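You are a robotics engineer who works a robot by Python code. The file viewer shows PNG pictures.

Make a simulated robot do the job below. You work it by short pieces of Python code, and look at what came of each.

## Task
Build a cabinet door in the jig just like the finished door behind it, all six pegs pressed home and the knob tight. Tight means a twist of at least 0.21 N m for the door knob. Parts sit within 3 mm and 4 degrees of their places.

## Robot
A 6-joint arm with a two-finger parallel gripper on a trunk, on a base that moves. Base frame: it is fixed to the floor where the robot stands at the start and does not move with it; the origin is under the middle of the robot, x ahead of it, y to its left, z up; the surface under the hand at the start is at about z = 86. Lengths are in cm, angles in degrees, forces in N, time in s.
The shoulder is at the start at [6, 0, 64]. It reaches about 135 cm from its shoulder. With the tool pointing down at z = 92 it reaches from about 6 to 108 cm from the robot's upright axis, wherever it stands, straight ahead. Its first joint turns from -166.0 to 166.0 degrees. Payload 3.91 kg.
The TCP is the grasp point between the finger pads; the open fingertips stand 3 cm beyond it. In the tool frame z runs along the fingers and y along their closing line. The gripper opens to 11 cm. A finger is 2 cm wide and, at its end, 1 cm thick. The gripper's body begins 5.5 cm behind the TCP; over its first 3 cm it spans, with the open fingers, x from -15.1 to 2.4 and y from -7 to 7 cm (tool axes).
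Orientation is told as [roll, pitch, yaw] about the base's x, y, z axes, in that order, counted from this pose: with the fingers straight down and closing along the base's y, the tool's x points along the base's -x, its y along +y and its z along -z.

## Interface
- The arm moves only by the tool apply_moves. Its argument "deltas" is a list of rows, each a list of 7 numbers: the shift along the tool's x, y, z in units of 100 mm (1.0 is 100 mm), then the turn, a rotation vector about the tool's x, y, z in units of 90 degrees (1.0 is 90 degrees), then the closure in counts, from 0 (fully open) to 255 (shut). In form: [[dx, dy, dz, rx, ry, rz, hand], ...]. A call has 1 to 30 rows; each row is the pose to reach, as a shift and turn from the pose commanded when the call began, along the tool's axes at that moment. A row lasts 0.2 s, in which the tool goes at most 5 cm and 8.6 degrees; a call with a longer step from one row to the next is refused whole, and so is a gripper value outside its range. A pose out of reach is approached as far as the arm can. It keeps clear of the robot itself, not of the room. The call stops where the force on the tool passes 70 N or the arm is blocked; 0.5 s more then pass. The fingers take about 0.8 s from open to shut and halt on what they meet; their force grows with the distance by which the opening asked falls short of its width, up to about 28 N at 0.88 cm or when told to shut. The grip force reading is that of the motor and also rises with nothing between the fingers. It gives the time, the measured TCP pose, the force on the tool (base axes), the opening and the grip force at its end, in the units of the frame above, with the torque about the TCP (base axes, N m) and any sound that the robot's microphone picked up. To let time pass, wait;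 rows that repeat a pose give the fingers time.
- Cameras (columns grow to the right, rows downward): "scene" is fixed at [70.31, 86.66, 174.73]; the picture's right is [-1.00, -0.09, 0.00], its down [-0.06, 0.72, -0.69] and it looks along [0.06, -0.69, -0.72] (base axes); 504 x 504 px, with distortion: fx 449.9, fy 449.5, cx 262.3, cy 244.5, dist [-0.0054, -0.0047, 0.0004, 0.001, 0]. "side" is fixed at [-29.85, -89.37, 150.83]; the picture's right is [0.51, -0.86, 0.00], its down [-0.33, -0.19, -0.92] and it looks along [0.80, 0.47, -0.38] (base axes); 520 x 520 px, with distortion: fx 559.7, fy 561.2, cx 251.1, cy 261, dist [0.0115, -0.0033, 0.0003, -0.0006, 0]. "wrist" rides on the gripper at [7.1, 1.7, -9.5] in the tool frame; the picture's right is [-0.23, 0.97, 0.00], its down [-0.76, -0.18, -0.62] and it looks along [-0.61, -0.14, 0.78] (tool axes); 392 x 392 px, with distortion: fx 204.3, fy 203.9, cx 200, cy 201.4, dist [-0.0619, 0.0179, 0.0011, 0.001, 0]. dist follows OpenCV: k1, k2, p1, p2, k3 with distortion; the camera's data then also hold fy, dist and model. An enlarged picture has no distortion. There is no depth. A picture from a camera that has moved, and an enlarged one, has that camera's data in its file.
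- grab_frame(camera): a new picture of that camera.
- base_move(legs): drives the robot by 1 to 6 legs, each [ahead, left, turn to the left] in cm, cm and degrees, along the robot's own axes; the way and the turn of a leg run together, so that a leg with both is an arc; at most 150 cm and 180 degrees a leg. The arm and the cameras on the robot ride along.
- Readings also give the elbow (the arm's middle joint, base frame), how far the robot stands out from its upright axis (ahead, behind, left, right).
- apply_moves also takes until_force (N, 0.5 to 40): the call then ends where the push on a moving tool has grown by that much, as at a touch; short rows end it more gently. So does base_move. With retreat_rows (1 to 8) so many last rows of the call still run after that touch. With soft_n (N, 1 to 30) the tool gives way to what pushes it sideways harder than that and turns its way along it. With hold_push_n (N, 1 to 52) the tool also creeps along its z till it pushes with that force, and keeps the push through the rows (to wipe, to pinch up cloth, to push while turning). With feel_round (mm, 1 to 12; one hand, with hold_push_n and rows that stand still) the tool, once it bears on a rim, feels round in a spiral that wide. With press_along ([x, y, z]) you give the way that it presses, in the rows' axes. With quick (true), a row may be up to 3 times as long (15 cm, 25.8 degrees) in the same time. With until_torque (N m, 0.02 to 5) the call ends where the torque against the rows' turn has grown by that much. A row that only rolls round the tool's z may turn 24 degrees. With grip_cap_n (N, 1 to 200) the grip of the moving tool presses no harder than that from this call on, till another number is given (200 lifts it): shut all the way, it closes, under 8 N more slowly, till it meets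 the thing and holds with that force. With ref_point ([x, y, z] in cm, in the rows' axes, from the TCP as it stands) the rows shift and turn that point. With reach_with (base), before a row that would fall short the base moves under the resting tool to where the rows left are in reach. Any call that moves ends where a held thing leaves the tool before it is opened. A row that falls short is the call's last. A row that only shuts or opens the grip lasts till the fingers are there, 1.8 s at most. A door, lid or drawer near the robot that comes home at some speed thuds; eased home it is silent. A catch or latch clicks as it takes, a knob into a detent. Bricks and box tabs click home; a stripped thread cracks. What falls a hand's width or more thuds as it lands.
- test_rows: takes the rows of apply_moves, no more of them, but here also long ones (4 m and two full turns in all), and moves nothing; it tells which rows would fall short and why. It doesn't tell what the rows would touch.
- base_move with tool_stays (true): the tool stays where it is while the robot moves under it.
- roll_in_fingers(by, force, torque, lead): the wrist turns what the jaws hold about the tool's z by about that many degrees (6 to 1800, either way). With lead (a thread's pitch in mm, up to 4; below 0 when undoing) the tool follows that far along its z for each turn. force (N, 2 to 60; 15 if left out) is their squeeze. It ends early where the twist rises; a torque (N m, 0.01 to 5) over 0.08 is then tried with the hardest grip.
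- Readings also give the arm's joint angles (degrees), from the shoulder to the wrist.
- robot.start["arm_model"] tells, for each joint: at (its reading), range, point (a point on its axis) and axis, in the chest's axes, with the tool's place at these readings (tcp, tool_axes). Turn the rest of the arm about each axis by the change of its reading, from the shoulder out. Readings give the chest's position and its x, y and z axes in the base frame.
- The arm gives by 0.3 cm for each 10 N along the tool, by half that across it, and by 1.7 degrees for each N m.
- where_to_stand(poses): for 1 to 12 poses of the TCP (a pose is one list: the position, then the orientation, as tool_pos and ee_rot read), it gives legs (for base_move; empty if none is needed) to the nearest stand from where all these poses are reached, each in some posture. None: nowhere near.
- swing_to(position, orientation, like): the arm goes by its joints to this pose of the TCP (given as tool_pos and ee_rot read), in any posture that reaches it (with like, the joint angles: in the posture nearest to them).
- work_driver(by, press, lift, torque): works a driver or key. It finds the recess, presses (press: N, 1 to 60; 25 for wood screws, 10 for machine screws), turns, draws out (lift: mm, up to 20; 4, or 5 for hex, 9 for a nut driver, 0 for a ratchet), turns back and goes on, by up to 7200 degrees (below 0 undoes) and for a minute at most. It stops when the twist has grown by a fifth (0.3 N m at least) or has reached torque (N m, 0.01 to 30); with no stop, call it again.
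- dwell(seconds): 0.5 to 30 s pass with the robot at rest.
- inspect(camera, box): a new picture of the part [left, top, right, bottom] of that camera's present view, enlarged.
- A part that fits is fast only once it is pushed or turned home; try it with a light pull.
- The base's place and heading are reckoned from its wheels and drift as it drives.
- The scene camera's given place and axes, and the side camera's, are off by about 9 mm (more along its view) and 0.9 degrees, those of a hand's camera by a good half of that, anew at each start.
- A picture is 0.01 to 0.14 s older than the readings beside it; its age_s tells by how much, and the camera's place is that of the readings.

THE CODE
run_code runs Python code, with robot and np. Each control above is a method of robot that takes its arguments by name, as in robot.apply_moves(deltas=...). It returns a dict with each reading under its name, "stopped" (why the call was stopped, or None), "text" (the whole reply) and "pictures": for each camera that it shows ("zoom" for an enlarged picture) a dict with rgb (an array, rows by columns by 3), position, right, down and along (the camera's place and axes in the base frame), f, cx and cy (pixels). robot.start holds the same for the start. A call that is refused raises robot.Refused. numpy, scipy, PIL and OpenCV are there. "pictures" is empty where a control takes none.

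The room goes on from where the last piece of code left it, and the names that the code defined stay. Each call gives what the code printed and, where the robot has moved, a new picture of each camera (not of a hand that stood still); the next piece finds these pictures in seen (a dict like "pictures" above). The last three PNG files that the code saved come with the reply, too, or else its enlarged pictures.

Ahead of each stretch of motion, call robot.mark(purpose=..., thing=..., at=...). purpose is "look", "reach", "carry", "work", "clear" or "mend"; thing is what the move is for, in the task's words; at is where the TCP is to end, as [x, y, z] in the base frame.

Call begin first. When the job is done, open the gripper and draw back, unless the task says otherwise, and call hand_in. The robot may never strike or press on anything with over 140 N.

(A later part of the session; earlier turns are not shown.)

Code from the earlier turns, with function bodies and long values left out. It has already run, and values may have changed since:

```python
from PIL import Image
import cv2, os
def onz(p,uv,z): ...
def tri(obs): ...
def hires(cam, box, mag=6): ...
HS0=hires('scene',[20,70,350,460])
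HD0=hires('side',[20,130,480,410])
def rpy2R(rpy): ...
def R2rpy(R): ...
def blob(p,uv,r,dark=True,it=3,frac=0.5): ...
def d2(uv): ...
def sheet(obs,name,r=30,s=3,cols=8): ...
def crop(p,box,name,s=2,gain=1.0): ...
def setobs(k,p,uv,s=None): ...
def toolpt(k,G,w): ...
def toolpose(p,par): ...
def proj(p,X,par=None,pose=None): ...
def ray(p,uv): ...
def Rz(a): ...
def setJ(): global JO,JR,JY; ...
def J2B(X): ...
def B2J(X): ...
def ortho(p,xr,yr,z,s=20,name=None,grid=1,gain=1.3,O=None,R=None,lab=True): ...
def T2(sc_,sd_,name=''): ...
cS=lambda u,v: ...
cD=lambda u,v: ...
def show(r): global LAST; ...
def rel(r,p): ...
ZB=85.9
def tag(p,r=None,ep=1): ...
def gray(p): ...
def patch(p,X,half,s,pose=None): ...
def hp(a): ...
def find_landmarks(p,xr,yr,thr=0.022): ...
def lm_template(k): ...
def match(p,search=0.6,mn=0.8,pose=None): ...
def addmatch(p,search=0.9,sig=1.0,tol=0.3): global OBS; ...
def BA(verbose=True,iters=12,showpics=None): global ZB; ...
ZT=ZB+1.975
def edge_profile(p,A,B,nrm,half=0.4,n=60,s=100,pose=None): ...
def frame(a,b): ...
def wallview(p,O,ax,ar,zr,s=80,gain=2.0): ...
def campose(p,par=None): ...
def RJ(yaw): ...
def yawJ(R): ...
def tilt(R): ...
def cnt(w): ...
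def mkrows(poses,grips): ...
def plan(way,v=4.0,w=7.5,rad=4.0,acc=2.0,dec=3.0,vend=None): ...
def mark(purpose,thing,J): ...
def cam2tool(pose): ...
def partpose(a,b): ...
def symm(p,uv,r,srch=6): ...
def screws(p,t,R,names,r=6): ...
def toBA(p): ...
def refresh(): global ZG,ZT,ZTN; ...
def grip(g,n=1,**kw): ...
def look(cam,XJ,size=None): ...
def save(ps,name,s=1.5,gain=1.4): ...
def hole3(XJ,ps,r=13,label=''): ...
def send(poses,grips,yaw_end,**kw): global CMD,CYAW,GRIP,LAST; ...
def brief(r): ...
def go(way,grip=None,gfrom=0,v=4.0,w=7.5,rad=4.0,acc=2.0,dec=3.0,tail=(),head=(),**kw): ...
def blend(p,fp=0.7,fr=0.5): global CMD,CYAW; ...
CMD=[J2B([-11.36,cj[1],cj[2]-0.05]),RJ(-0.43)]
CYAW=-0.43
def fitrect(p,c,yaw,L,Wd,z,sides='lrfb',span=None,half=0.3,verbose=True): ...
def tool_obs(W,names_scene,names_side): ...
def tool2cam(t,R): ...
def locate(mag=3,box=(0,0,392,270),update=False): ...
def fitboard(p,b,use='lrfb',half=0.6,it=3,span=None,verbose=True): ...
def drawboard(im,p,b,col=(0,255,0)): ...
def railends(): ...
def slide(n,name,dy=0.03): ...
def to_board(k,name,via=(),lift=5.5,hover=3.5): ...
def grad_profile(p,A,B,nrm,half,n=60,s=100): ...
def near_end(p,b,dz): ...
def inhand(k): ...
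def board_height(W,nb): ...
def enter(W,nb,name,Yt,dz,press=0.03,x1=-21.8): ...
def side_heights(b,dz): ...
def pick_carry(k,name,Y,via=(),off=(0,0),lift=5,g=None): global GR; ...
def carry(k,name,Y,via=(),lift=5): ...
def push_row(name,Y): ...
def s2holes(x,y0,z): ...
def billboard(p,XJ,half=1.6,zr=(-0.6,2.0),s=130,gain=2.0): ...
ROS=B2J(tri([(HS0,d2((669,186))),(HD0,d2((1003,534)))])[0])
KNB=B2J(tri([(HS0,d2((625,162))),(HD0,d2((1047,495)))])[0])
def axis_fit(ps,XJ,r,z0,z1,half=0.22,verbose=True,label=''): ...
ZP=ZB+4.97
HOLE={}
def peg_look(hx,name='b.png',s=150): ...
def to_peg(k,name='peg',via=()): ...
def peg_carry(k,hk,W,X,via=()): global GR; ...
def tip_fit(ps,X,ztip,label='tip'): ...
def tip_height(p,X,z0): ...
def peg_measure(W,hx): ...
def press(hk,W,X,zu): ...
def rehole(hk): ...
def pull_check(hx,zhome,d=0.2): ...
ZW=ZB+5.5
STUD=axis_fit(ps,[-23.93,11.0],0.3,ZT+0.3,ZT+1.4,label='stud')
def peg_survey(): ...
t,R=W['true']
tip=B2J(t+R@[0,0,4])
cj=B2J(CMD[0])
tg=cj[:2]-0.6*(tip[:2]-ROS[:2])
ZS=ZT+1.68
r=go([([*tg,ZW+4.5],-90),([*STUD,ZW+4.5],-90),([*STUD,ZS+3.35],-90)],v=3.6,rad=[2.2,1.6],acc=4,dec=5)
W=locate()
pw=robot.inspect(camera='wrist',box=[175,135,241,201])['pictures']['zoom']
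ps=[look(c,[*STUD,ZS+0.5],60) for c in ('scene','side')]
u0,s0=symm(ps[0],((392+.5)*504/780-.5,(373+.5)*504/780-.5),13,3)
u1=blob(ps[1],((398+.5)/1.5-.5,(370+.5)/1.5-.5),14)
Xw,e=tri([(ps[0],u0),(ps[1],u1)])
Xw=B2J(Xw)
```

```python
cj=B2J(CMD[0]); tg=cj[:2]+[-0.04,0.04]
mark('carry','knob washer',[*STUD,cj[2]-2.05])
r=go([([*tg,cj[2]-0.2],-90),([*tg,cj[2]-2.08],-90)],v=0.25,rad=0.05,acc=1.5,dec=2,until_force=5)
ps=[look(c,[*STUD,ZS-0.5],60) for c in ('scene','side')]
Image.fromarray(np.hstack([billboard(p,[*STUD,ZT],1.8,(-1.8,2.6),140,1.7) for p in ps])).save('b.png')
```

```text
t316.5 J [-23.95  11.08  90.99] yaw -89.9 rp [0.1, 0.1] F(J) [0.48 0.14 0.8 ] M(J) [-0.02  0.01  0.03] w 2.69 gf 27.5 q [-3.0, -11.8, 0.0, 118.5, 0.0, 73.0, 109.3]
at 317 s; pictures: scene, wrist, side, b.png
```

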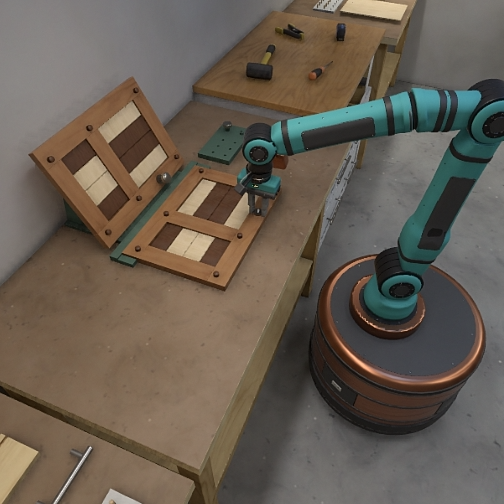

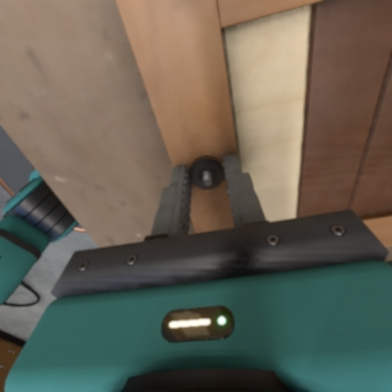

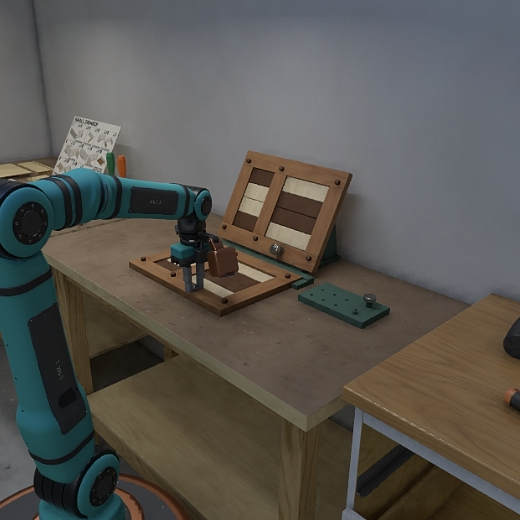

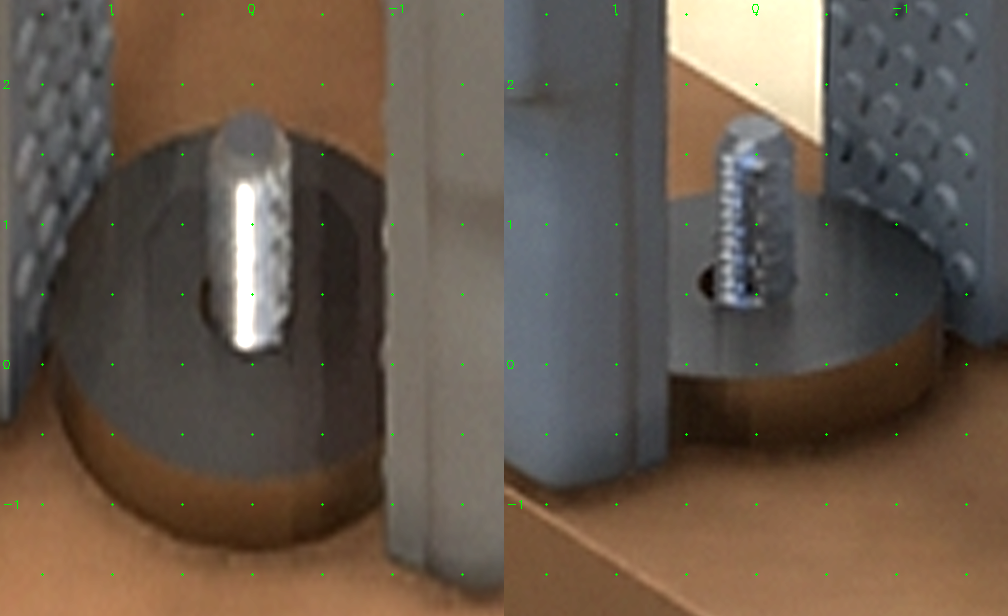

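```python
K2=axis_fit([HS0,HD0],KNB,0.8,ZB+1.9,ZB+2.3,label='stem'); KNB[:2]=K2
ZK=ZB+6.25; g=KNB[:2]; cj=B2J(CMD[0])
mark('clear','knob washer',[cj[0],cj[1],ZP+4.5])
grip(cnt(4.5))
mark('reach','door knob',[*g,ZK])
go([([cj[0],cj[1],ZK+5.5],-90),([g[0],g[1],ZK+6],0),([*g,ZK+2.2],0)],v=4.0,rad=2.5,acc=3,dec=5)
W=locate(); Image.fromarray(W['rgb'][300:800,400:900]).save('a.png')
ps=[look(c,[*STUD,ZT+1],70) for c in ('scene','side')]
STUD=axis_fit(ps,STUD,0.3,ZT+0.9,ZT+1.45,label='stud')
Image.fromarray(np.hstack([billboard(p,[*STUD,ZT],1.8,(-1.8,2.6),120,1.5) for p in ps])).save('b.png')
ps=[look(c,[*g,ZB+3],70) for c in ('scene','side')]
K2=axis_fit(ps,KNB,0.8,ZB+1.9,ZB+2.3,label='stem')
Image.fromarray(np.hstack([billboard(p,[*g,ZB+1.8],2.2,(-1,4),100,2.0) for p in ps])).save('c.png')
```

```text
stem [  2.58 -25.58] dia,contrast [(np.float64(1.5), np.float64(1.1)), (np.float64(1.56), np.float64(1.3))] res [ 0. -0.]
t317.1 J [-23.96  11.07  91.  ] yaw -89.8 rp [0.1, 0.1] F(J) [-0.06  0.19  0.  ] M(J) [0.03 0.01 0.  ] w 4.51 gf 0.0 q [-2.9, -11.8, 0.0, 118.5, 0.0, 73.1, 109.3]
   > mean force: [0.2, 0.02, 0.49]
t322.1 J [  2.59 -25.44  94.69] yaw -0.2 rp [0.0, 0.2] F(J) [-0.49 -0.46 -0.6 ] M(J) [0.02 0.01 0.02] w 4.51 gf 0.0 q [33.2, 13.5, 0.0, 86.7, -0.1, 79.8, -16.6]
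loc 46: n=2/2 med 0.58 TCP [  2.51 -25.49  94.63] yaw -0.25 tilt [-0.24 -0.02] | true-cmd [-0.07  0.08  0.29] [-0.02  0.24 -0.25] | true-read [-0.08 -0.05 -0.06] [-0.02  0.04 -0.01] sd 0.057
stud [-23.93  10.94] dia,contrast [(np.float64(0.57), np.float64(15.6)), (np.float64(0.5), np.float64(7.3))] res [-0.  0.]
stem [  2.59 -25.58] dia,contrast [(np.float64(1.51), np.float64(0.8)), (np.float64(1.57), np.float64(1.7))] res [ 0. -0.]
at 322 s; pictures: scene, wrist, side, a.png, b.png, c.png
```

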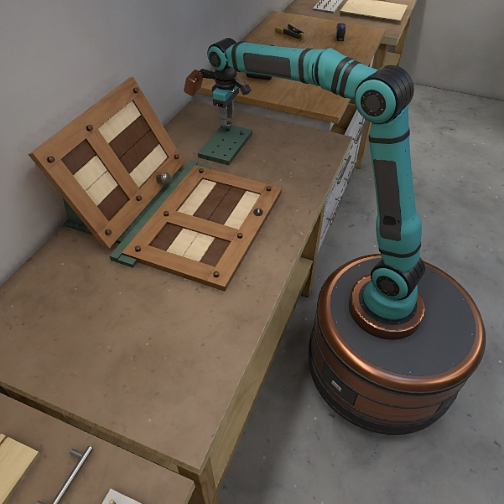

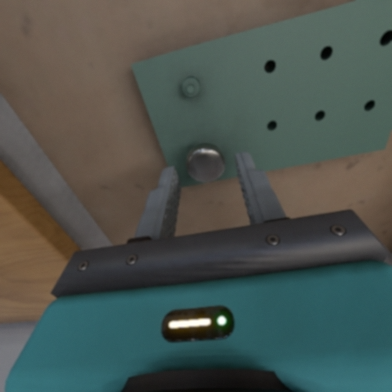

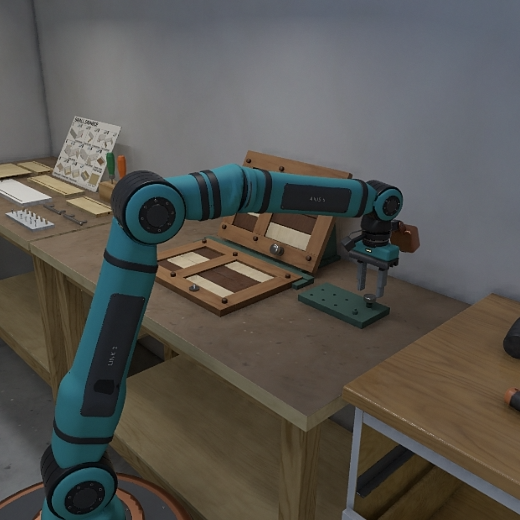

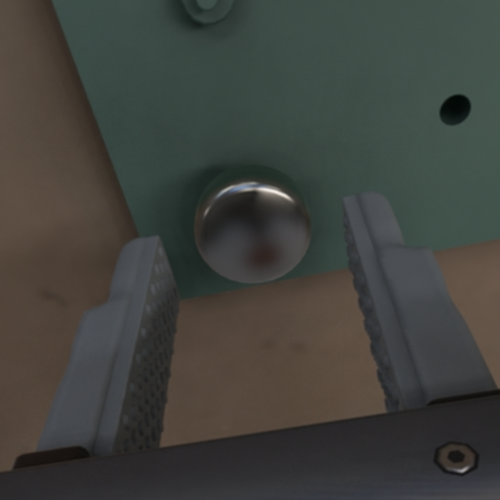

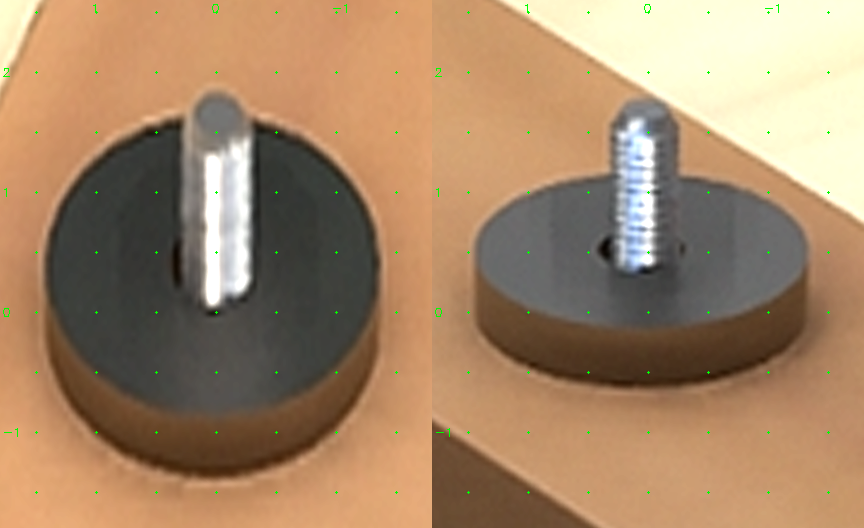

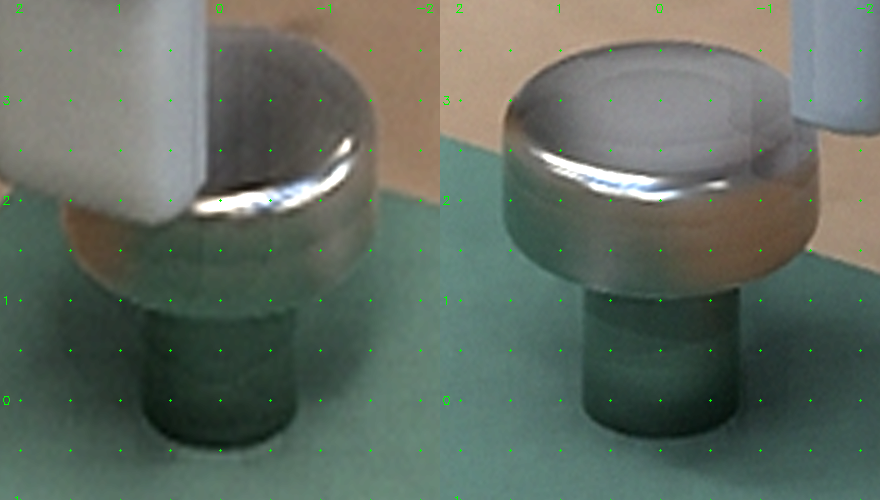

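```python
blend(W,0.5,0.0)
r=go([([*g,ZK+1.2],0),([*g,ZK],0)],v=0.7,rad=0.3,acc=1,dec=2)
W=locate(); t,R=W['true']
pw=robot.inspect(camera='wrist',box=[165,120,255,210])['pictures']['zoom']; pw['cam']='wrist'; pw['pose']=W['pose']
def ring(im,p,c,r,col=(0,255,0),s=1,R=None):
    a=np.linspace(0,2*np.pi,90); P=np.stack([r*np.cos(a),r*np.sin(a),0*a],1)
    if R is not None: P=P@R.T
    cv2.polylines(im,[(((proj(p,P+c)+0.5)*s-0.5)*16).astype(np.int32)],True,col,1,cv2.LINE_AA,4)
im=cv2.resize(np.clip(pw['rgb']*1.8,0,255).astype(np.uint8),None,fx=2.5,fy=2.5,interpolation=cv2.INTER_CUBIC)
for z in (ZB+3.5,ZB+4.55): ring(im,pw,t+R[:,2]*(t[2]-z),1.59,s=2.5)
Image.fromarray(im).save('a.png')
print('axis-knob',B2J(t+R@[0,0,2.0])[:2]-g)
```

```text
t323.5 J [  2.73 -25.51  92.13] yaw -0.2 rp [0.0, 0.2] F(J) [-0.58  0.56 -0.2 ] M(J) [0.01 0.03 0.03] w 4.51 gf 0.1 q [33.3, 13.9, 0.0, 88.8, -0.1, 77.3, -16.6]
loc 47: n=2/2 med 0.57 TCP [  2.66 -25.57  92.08] yaw -0.25 tilt [-0.23 -0.01] | true-cmd [ 0.09  0.01 -0.06] [-0.01  0.23 -0.25] | true-read [-0.06 -0.06 -0.05] [-0.01  0.03 -0.01] sd 0.054
axis-knob [0.08 0.01]
at 324 s; pictures: scene, wrist, side, a.png
```

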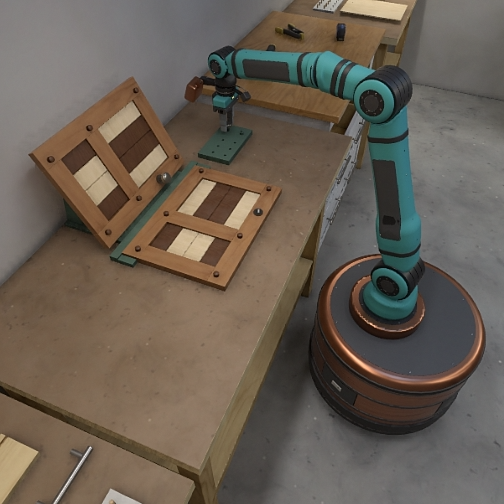

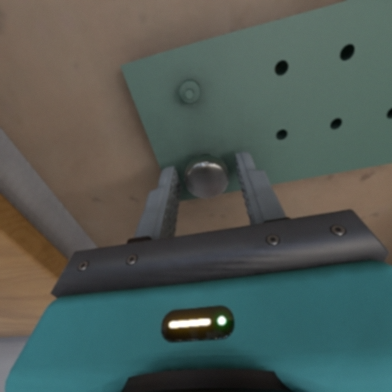

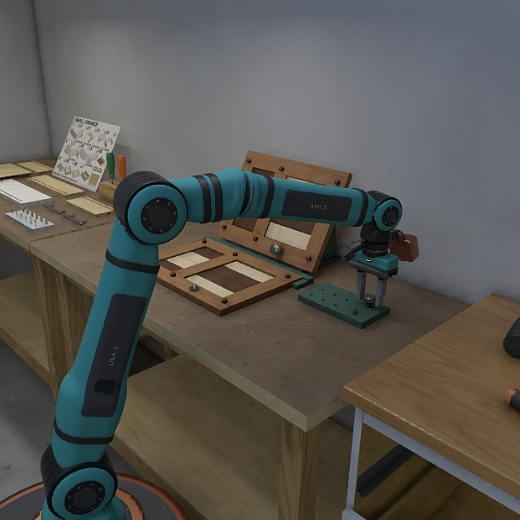

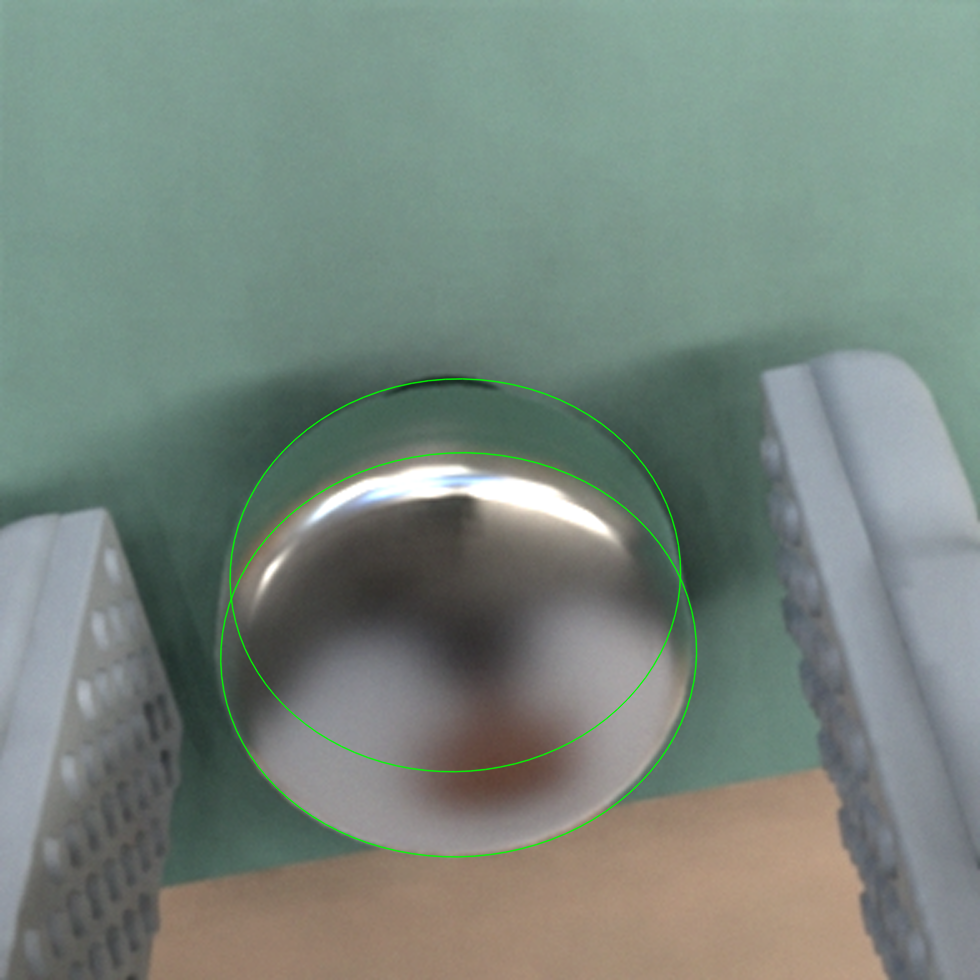

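```python
mark('reach','door knob',[2.58,-25.58,ZK])
r=grip(255)
ps=[look(c,[2.65,-25.57,ZB+3.5],84) for c in ('scene','side')]
save(ps,'a.png')
W=locate()
```

```text
t324.3 J [  2.71 -25.51  92.18] yaw -0.2 rp [-0.1, 0.4] F(J) [-0.44  0.08 -0.2 ] M(J) [-0.01  0.05  0.  ] w 3.05 gf 28.0 q [33.3, 13.9, 0.0, 88.7, -0.1, 77.5, -16.7]
   > mean force: [0.08, -0.26, 0.41]
loc 48: n=1/1 med 0.00 TCP [  2.71 -25.51  92.18] yaw -0.24 tilt [-0.4 -0.1] | true-cmd [0.13 0.07 0.03] [-0.1   0.4  -0.24] | true-read [0. 0. 0.] [0. 0. 0.] sd 0.08
at 324 s; pictures: scene, wrist, side, a.png
```

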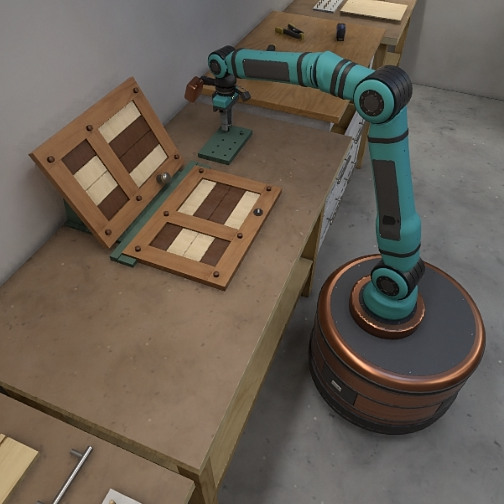

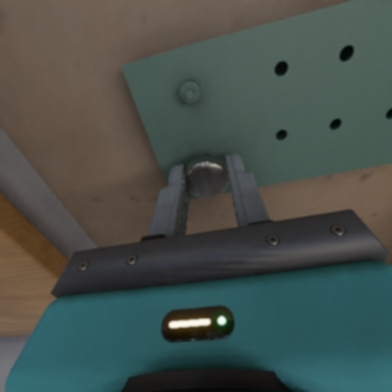

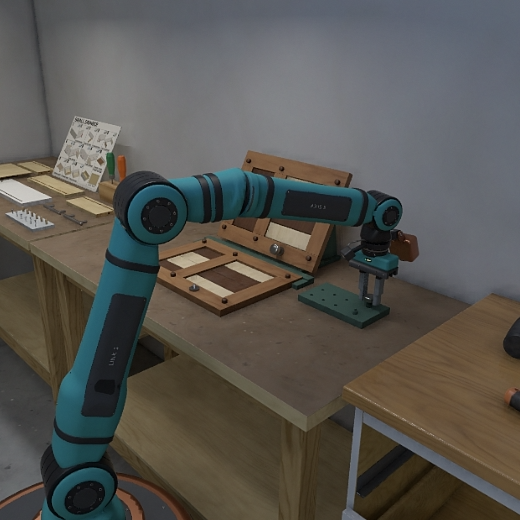

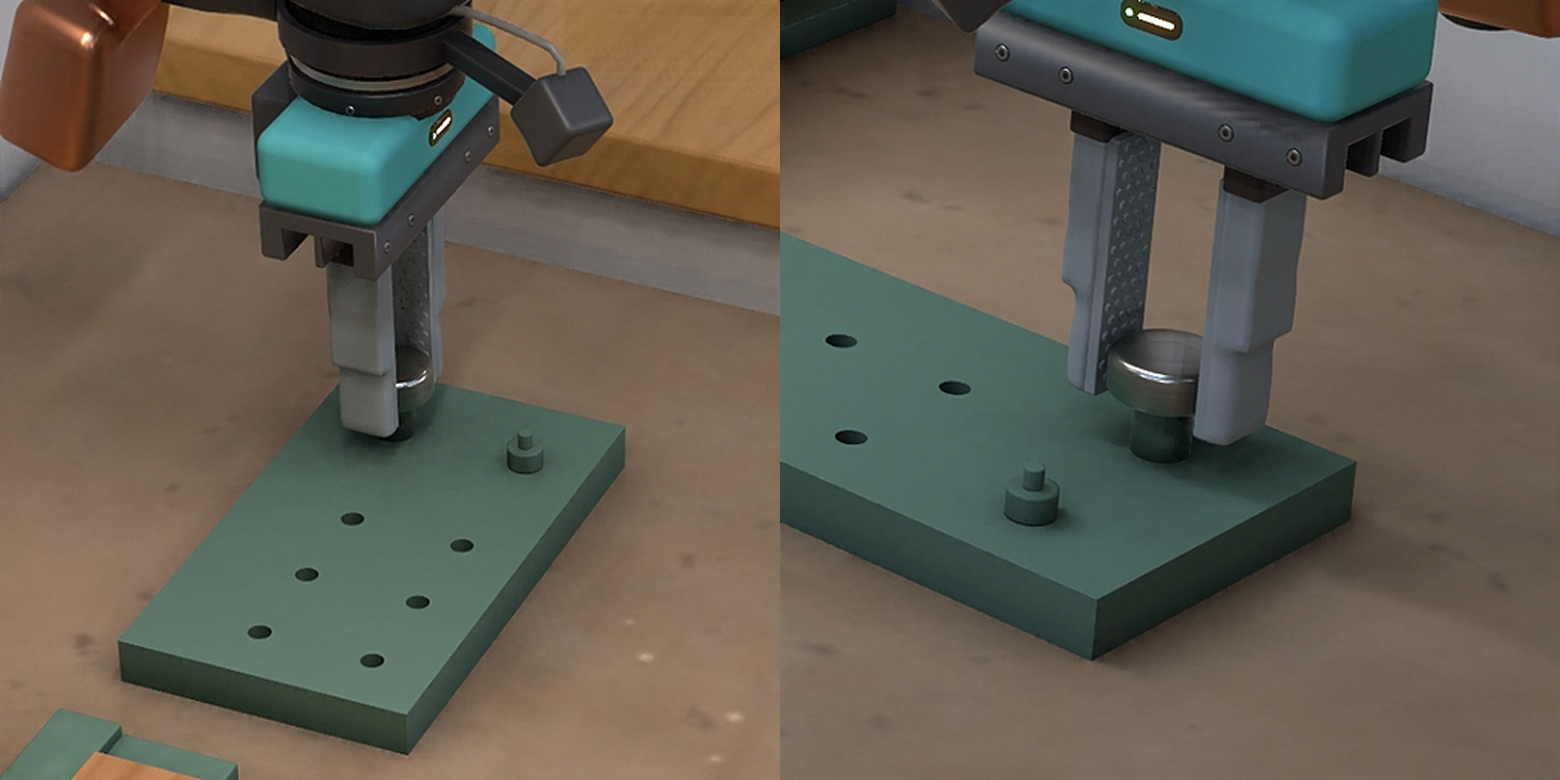

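```python
ZH=ZS+4.38+0.5
way=[([2.62,-25.56,ZK+5.5],0),([*STUD,97.6],80),([*STUD,ZH],80)]
poses,_=plan(way,4.0,7.5,2.5,2.0,3.0)
print(len(poses)); print(np.array([[*B2J(p[0]),yawJ(p[1])] for p in poses]))
print(robot.test_rows(deltas=mkrows(poses,[255]*len(poses)))['text'])
```

```text
16
[[  2.59 -25.58  93.11   0.  ]
 [  2.55 -25.49  96.     0.16]
 [  0.76 -23.    97.64   5.61]
 [ -1.51 -19.88  97.64  12.45]
 [ -3.78 -16.76  97.64  19.29]
 [ -6.05 -13.64  97.63  26.13]
 [ -8.32 -10.52  97.63  32.97]
 [-10.59  -7.4   97.62  39.81]
 [-12.86  -4.27  97.62  46.65]
 [-15.13  -1.15  97.62  53.49]
 [-17.4    1.97  97.61  60.33]
 [-19.67   5.09  97.61  67.17]
 [-21.94   8.21  97.6   74.01]
 [-23.74  10.68  96.95  79.43]
 [-23.93  10.94  95.1   80.  ]
 [-23.93  10.94  94.46  80.  ]]
every row is in reach
at 324 s; pictures: scene, wrist, side
```

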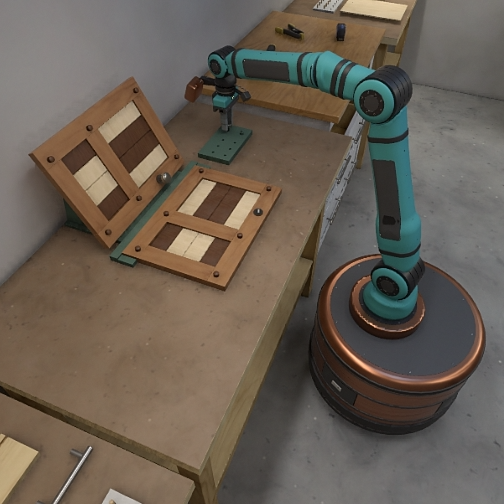

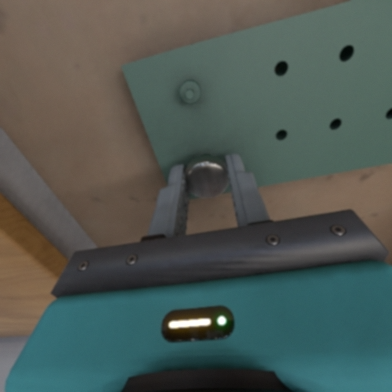

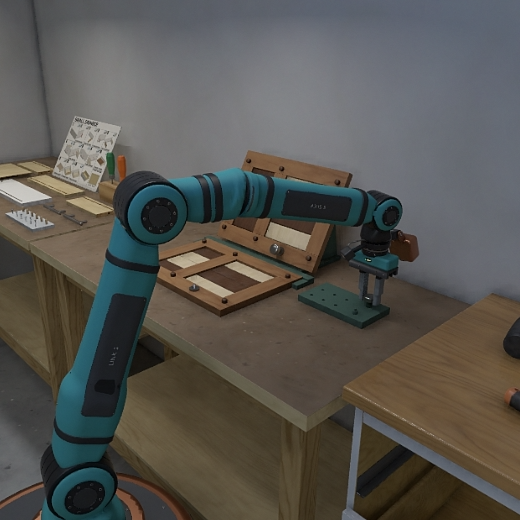

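```python
mark('carry','door knob',[*STUD,ZH])
r=go(way,v=4.0,w=7.5,rad=2.5)
W=locate()
ps=[look(c,[*STUD,ZS+0.8],70) for c in ('scene','side')]
save(ps,'a.png')
Image.fromarray(np.hstack([billboard(p,[*STUD,ZT],2.2,(-0.6,5.6),130,1.8) for p in ps])).save('b.png')
```

```text
t329.0 J [-23.91  10.97  94.39] yaw 79.9 rp [0.2, 0.0] F(J) [ 0.17  0.47 -1.  ] M(J) [-0.02  0.01  0.03] w 3.05 gf 28.3 q [-2.8, -12.4, 0.0, 115.4, 0.1, 77.0, -60.6]
loc 49: n=1/1 med 0.00 TCP [-23.91  10.97  94.39] yaw 79.86 tilt [-0.2   0.04] | true-cmd [ 0.02  0.03 -0.07] [ 0.03  0.2  -0.14] | true-read [0. 0. 0.] [0. 0. 0.] sd 0.08
at 329 s; pictures: scene, wrist, side, a.png, b.png
```

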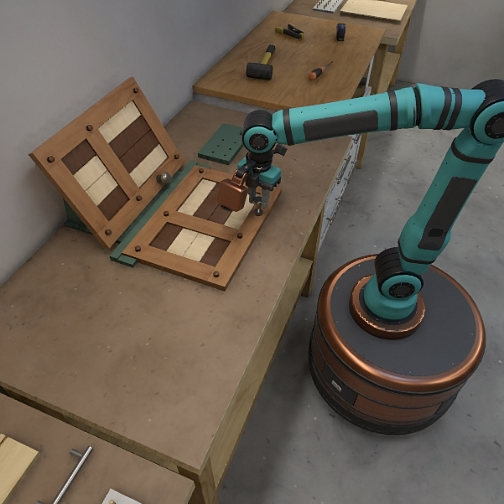

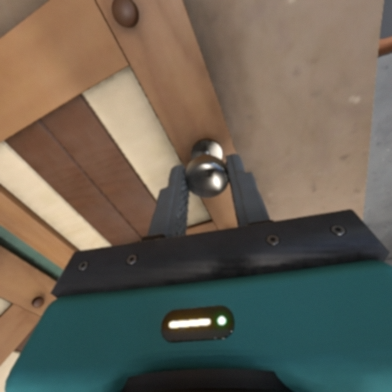

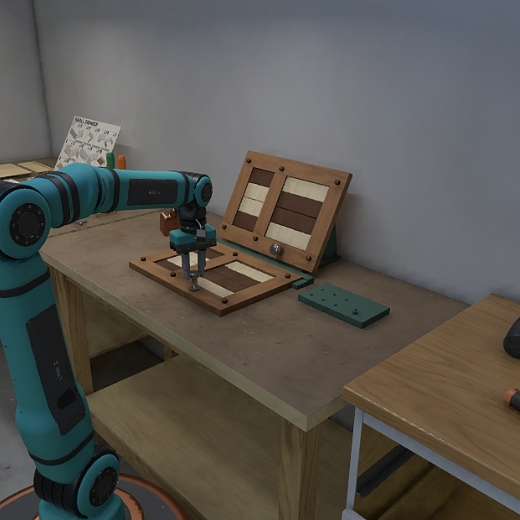

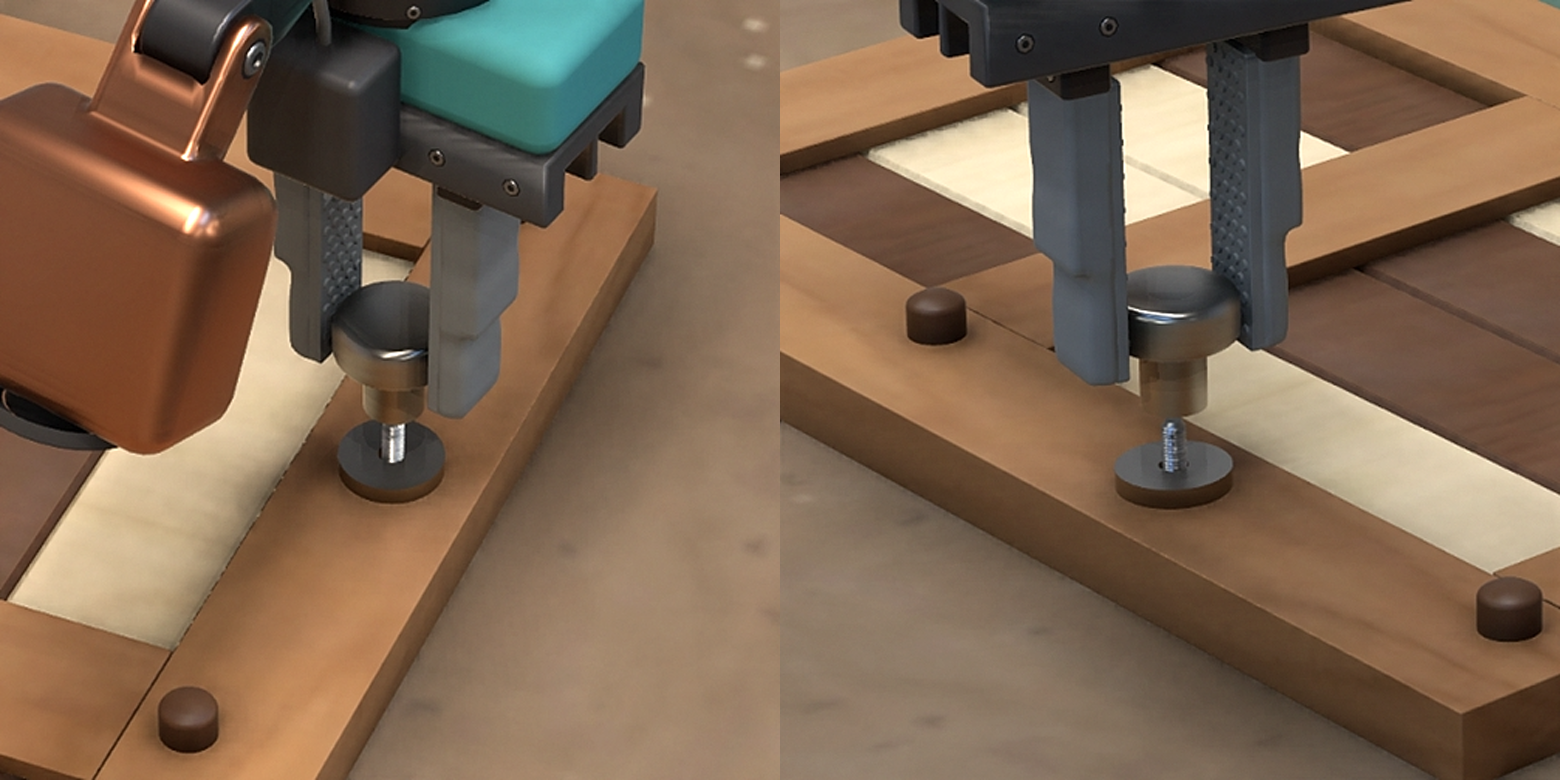

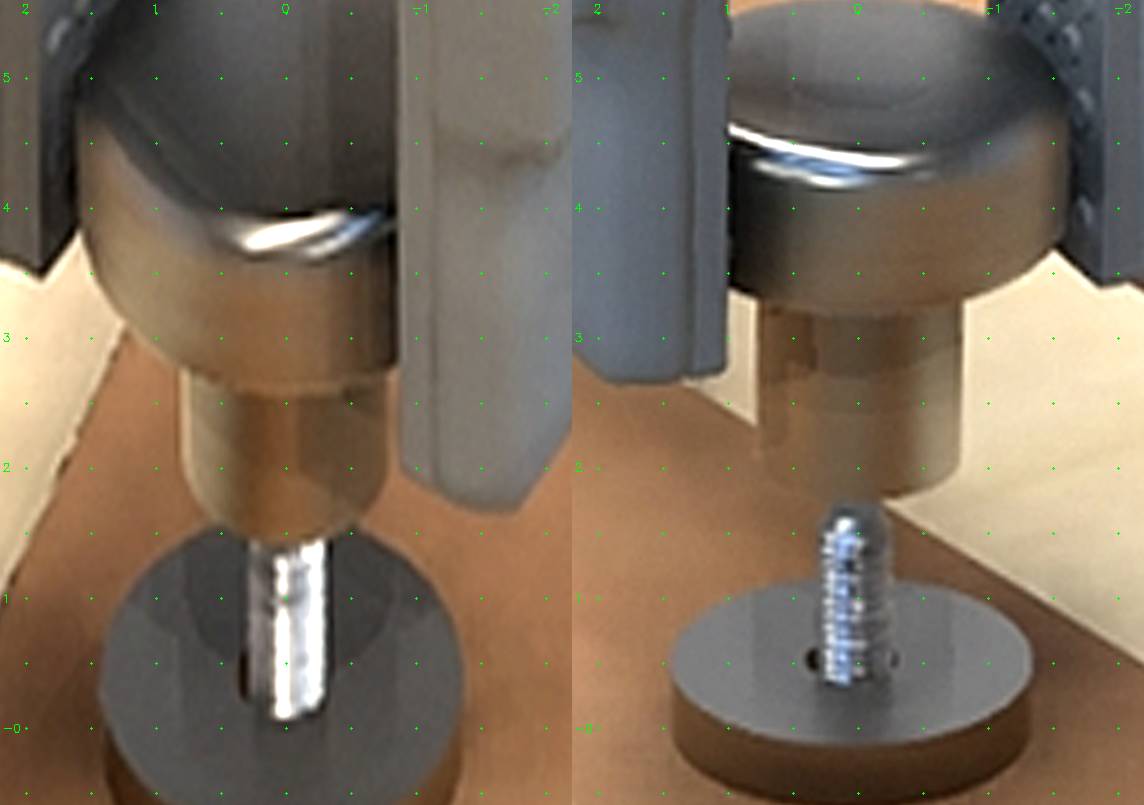

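```python
Xk=axis_fit(ps,STUD,0.8,ZT+2.3,ZT+2.7,label='stem')
Xs=axis_fit(ps,STUD,0.3,ZT+0.6,ZT+1.3,half=0.12,label='stud')
d=Xs-Xk; print('offset',d)
d=np.clip(d,-0.05,0.05)
c=B2J(CMD[0])
mark('carry','door knob',[*STUD,ZH-0.65])
poses=[(J2B([c[0]+d[0],c[1]+d[1],c[2]-z]),RJ(80)) for z in (0.3,0.5,0.65,0.8,0.92,1.04)]
r=send(poses,[255]*len(poses),80,until_force=4)
ps=[look(c_,[*STUD,ZS+0.8],70) for c_ in ('scene','side')]
Image.fromarray(np.hstack([billboard(p,[*STUD,ZT],2.2,(-0.6,5.6),130,1.8) for p in ps])).save('b.png')
```

```text
stem [-23.91  10.95] dia,contrast [(np.float64(1.58), np.float64(5.6)), (np.float64(1.58), np.float64(14.1))] res [ 0. -0.]
stud [-23.94  10.97] dia,contrast [(np.float64(0.57), np.float64(10.2)), (np.float64(0.46), np.float64(2.4))] res [-0.  0.]
offset [-0.03  0.01]
t330.8 J [-23.95  10.98  93.34] yaw 79.9 rp [0.2, 0.0] F(J) [ 0.47 -0.17 -0.4 ] M(J) [-0.03 -0.02  0.  ] w 3.05 gf 27.8 q [-2.8, -12.2, 0.0, 116.4, 0.1, 75.9, -60.6]
at 331 s; pictures: scene, wrist, side, b.png
```

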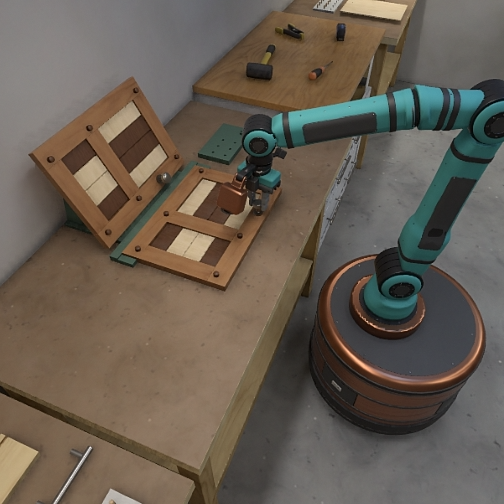

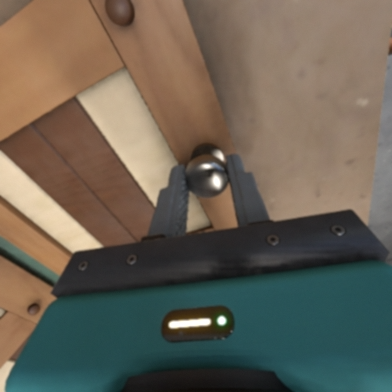

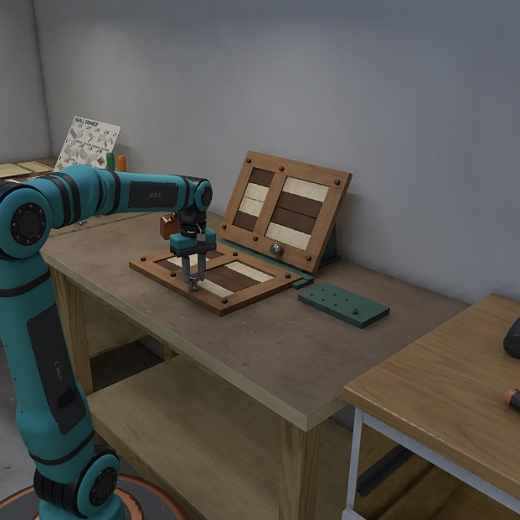

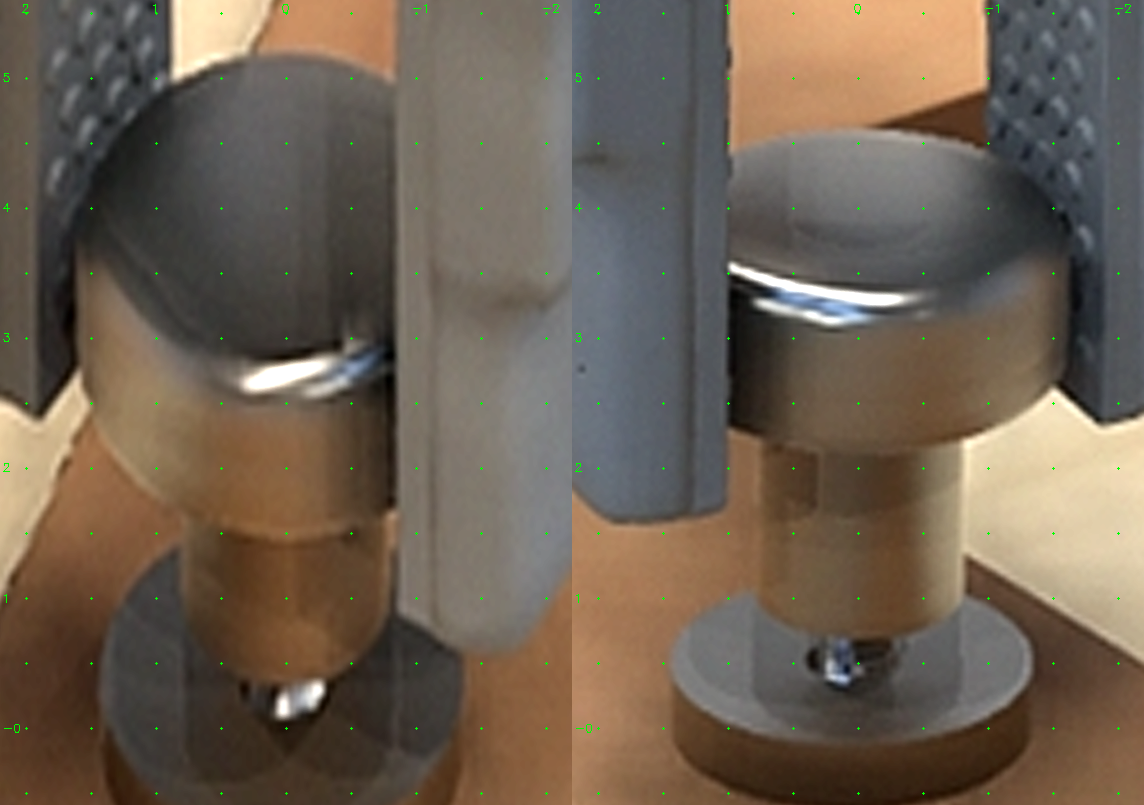

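```python
c=B2J(CMD[0])
mark('carry','door knob',[*STUD,c[2]-0.3])
poses=[(J2B([c[0],c[1],c[2]-z]),RJ(80)) for z in (0.1,0.2,0.3,0.4,0.5,0.6,0.7)]
r=send(poses,[255]*len(poses),80,until_force=3)
ps=[look(c_,[*STUD,ZS+0.8],70) for c_ in ('scene','side')]
Image.fromarray(np.hstack([billboard(p,[*STUD,ZT],2.2,(-0.6,5.6),130,1.8) for p in ps])).save('b.png')
print(B2J(CMD[0]),CYAW)
```

```text
t332.3 J [-23.98  10.95  93.17] yaw 79.8 rp [0.0, 0.0] F(J) [0.42 1.38 0.3 ] M(J) [-0.01 -0.07  0.03] w 3.05 gf 27.9 q [-2.8, -12.2, 0.0, 116.6, 0.0, 75.6, -60.6]
   > stopped in row 5: the force on the tool changed by as much as was asked; the commanded pose now lies on the row's line, as far along as the tool got
[-23.96  10.96  93.17] 80.0
at 332 s; pictures: scene, wrist, side, b.png
```

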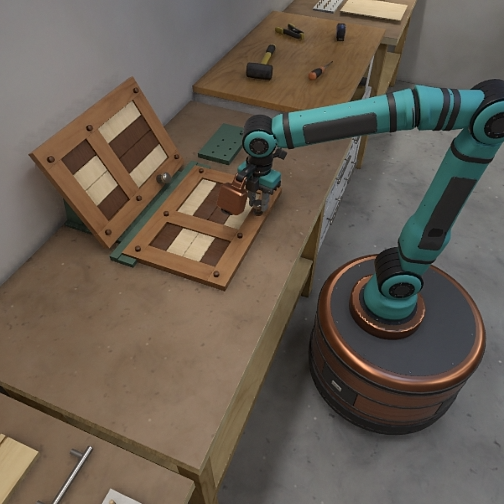

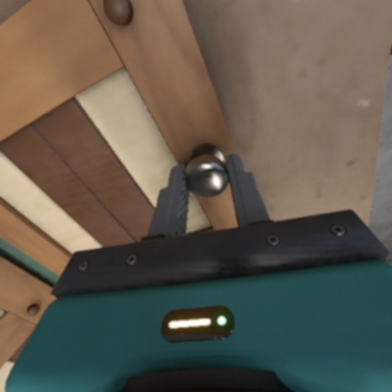

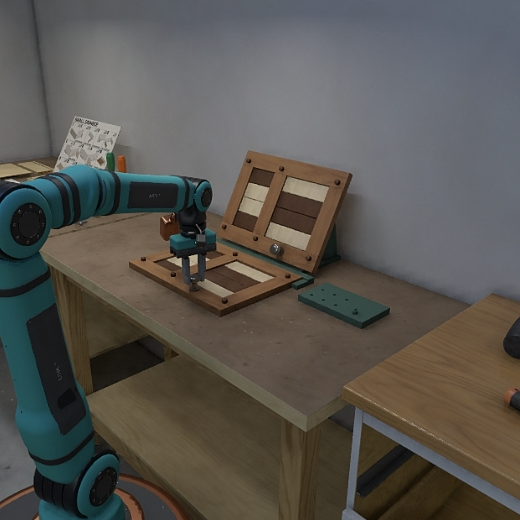

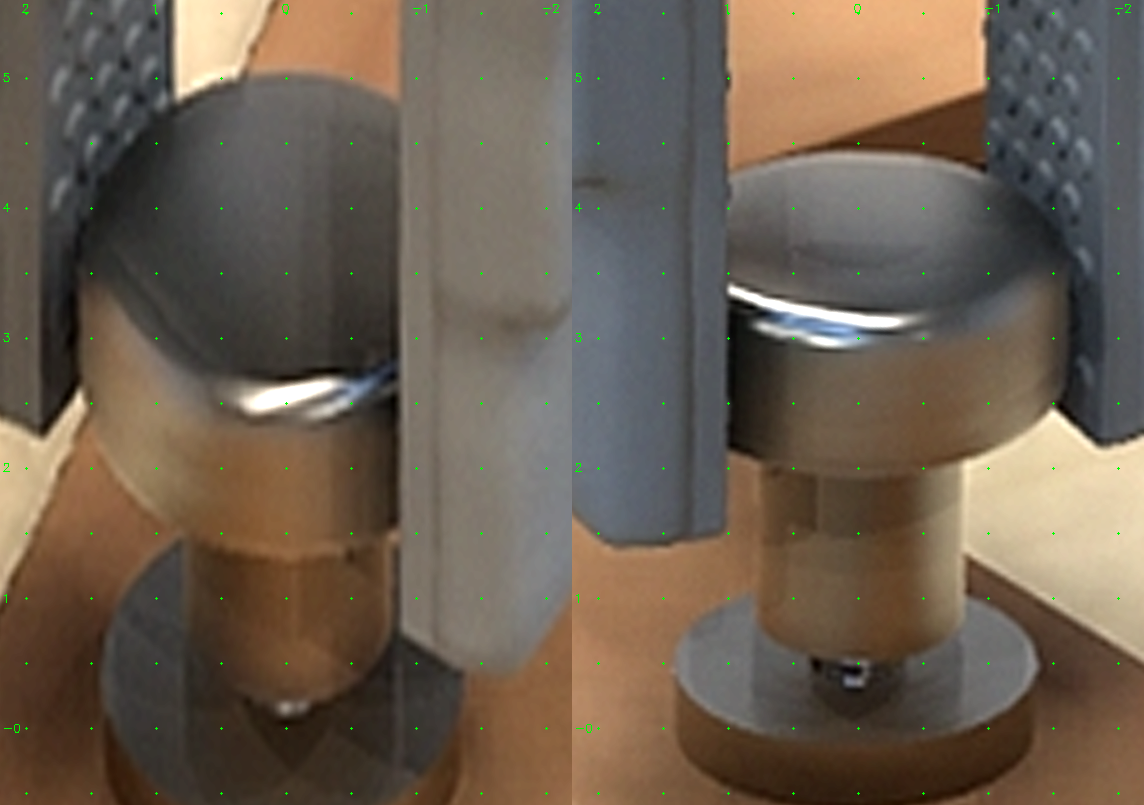

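```python
def knob_z(ps):
    """height of the knob's top rim (far edge) and of its base (near edge) in the side picture"""
    p=ps[1]; o=B2J(campose(p)[0]); X=np.array(STUD); d=X-o[:2]; d/=np.linalg.norm(d); n=np.array([-d[1],d[0]])
    f=X-0.8*d
    oo,gg=grad_profile(p,J2B([*(f+0.2*n),ZT+0.7]),J2B([*(f-0.2*n),ZT+0.7]),[0,0,1.],0.4,n=8)
    f=X+1.4*d
    o2,g2=grad_profile(p,J2B([*(f+0.25*n),ZT+3.7]),J2B([*(f-0.25*n),ZT+3.7]),[0,0,1.],0.4,n=8)
    return 0.7+oo[gg.argmax()],3.7+o2[g2.argmax()]
print('before',knob_z(ps))
c=B2J(CMD[0])
mark('work','door knob',[c[0],c[1],c[2]-0.1])
ys=[80-a for a in (6,18,36,56,76,96,116,136,156,176,194,206,210)]
poses=[(CMD[0].copy(),RJ(y)) for y in ys]
print(robot.test_rows(deltas=mkrows(poses,[255]*len(poses)))['text'])
r=send(poses,[255]*len(poses),ys[-1],hold_push_n=4,until_torque=0.2)
print(r['text'])
ps=[look(c_,[*STUD,ZS+0.8],70) for c_ in ('scene','side')]
Image.fromarray(np.hstack([billboard(p,[*STUD,ZT],2.2,(-0.6,5.6),130,1.8) for p in ps])).save('b.png')
print('after',knob_z(ps))
```

```text
before (np.float64(0.8600000000000004), np.float64(3.8200000000000007))
would fall short: row 11, 12, 13 (row 11: joint 6 at its end (1 is at the shoulder); short by 0.2 cm and 54.0 degrees; another posture of the arm reaches the last pose; with reach_with the robot looks for a place from which the rows are in reach)
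t335.9 J [-24.    10.95  93.21] yaw -130.0 rp [0.0, -0.1] F(J) [ 1.25 -0.36  2.2 ] M(J) [ 0.04 -0.02  0.03] w 3.05 gf 28.0 q [-2.8, -12.2, 0.0, 116.6, 0.1, 75.6, 149.2]
clock: 335.9
tool_pos: [77.2, -9.13, 93.21]
ee_rot: [0.0, -0.1, -146.6]
contact_force: [1.1, -0.7, 2.2]
moment: [0.03, -0.03, 0.03]
width: 3.05
grip_force: 28.0
joint angles: [-2.8, -12.2, 0.0, 116.6, 0.1, 75.6, 149.2]
elbow: [22.93, -11.81, 122.73]
joints allow a turn about the tool's z of: [20.0, -320.0]
robot x, y, heading: [25.01, -11.13, 0.1]
stands out: [61.9, 30.5, 30.5, 30.5]
chest position: [30.99, -11.23, 63.96]
chest axes: [[1.0, -0.002, -0.0018], [0.002, 1.0, 0.0], [0.0018, 0.0, 1.0]]
after (np.float64(0.8600000000000004), np.float64(3.7900000000000005))
at 336 s; pictures: scene, wrist, side, b.png
```

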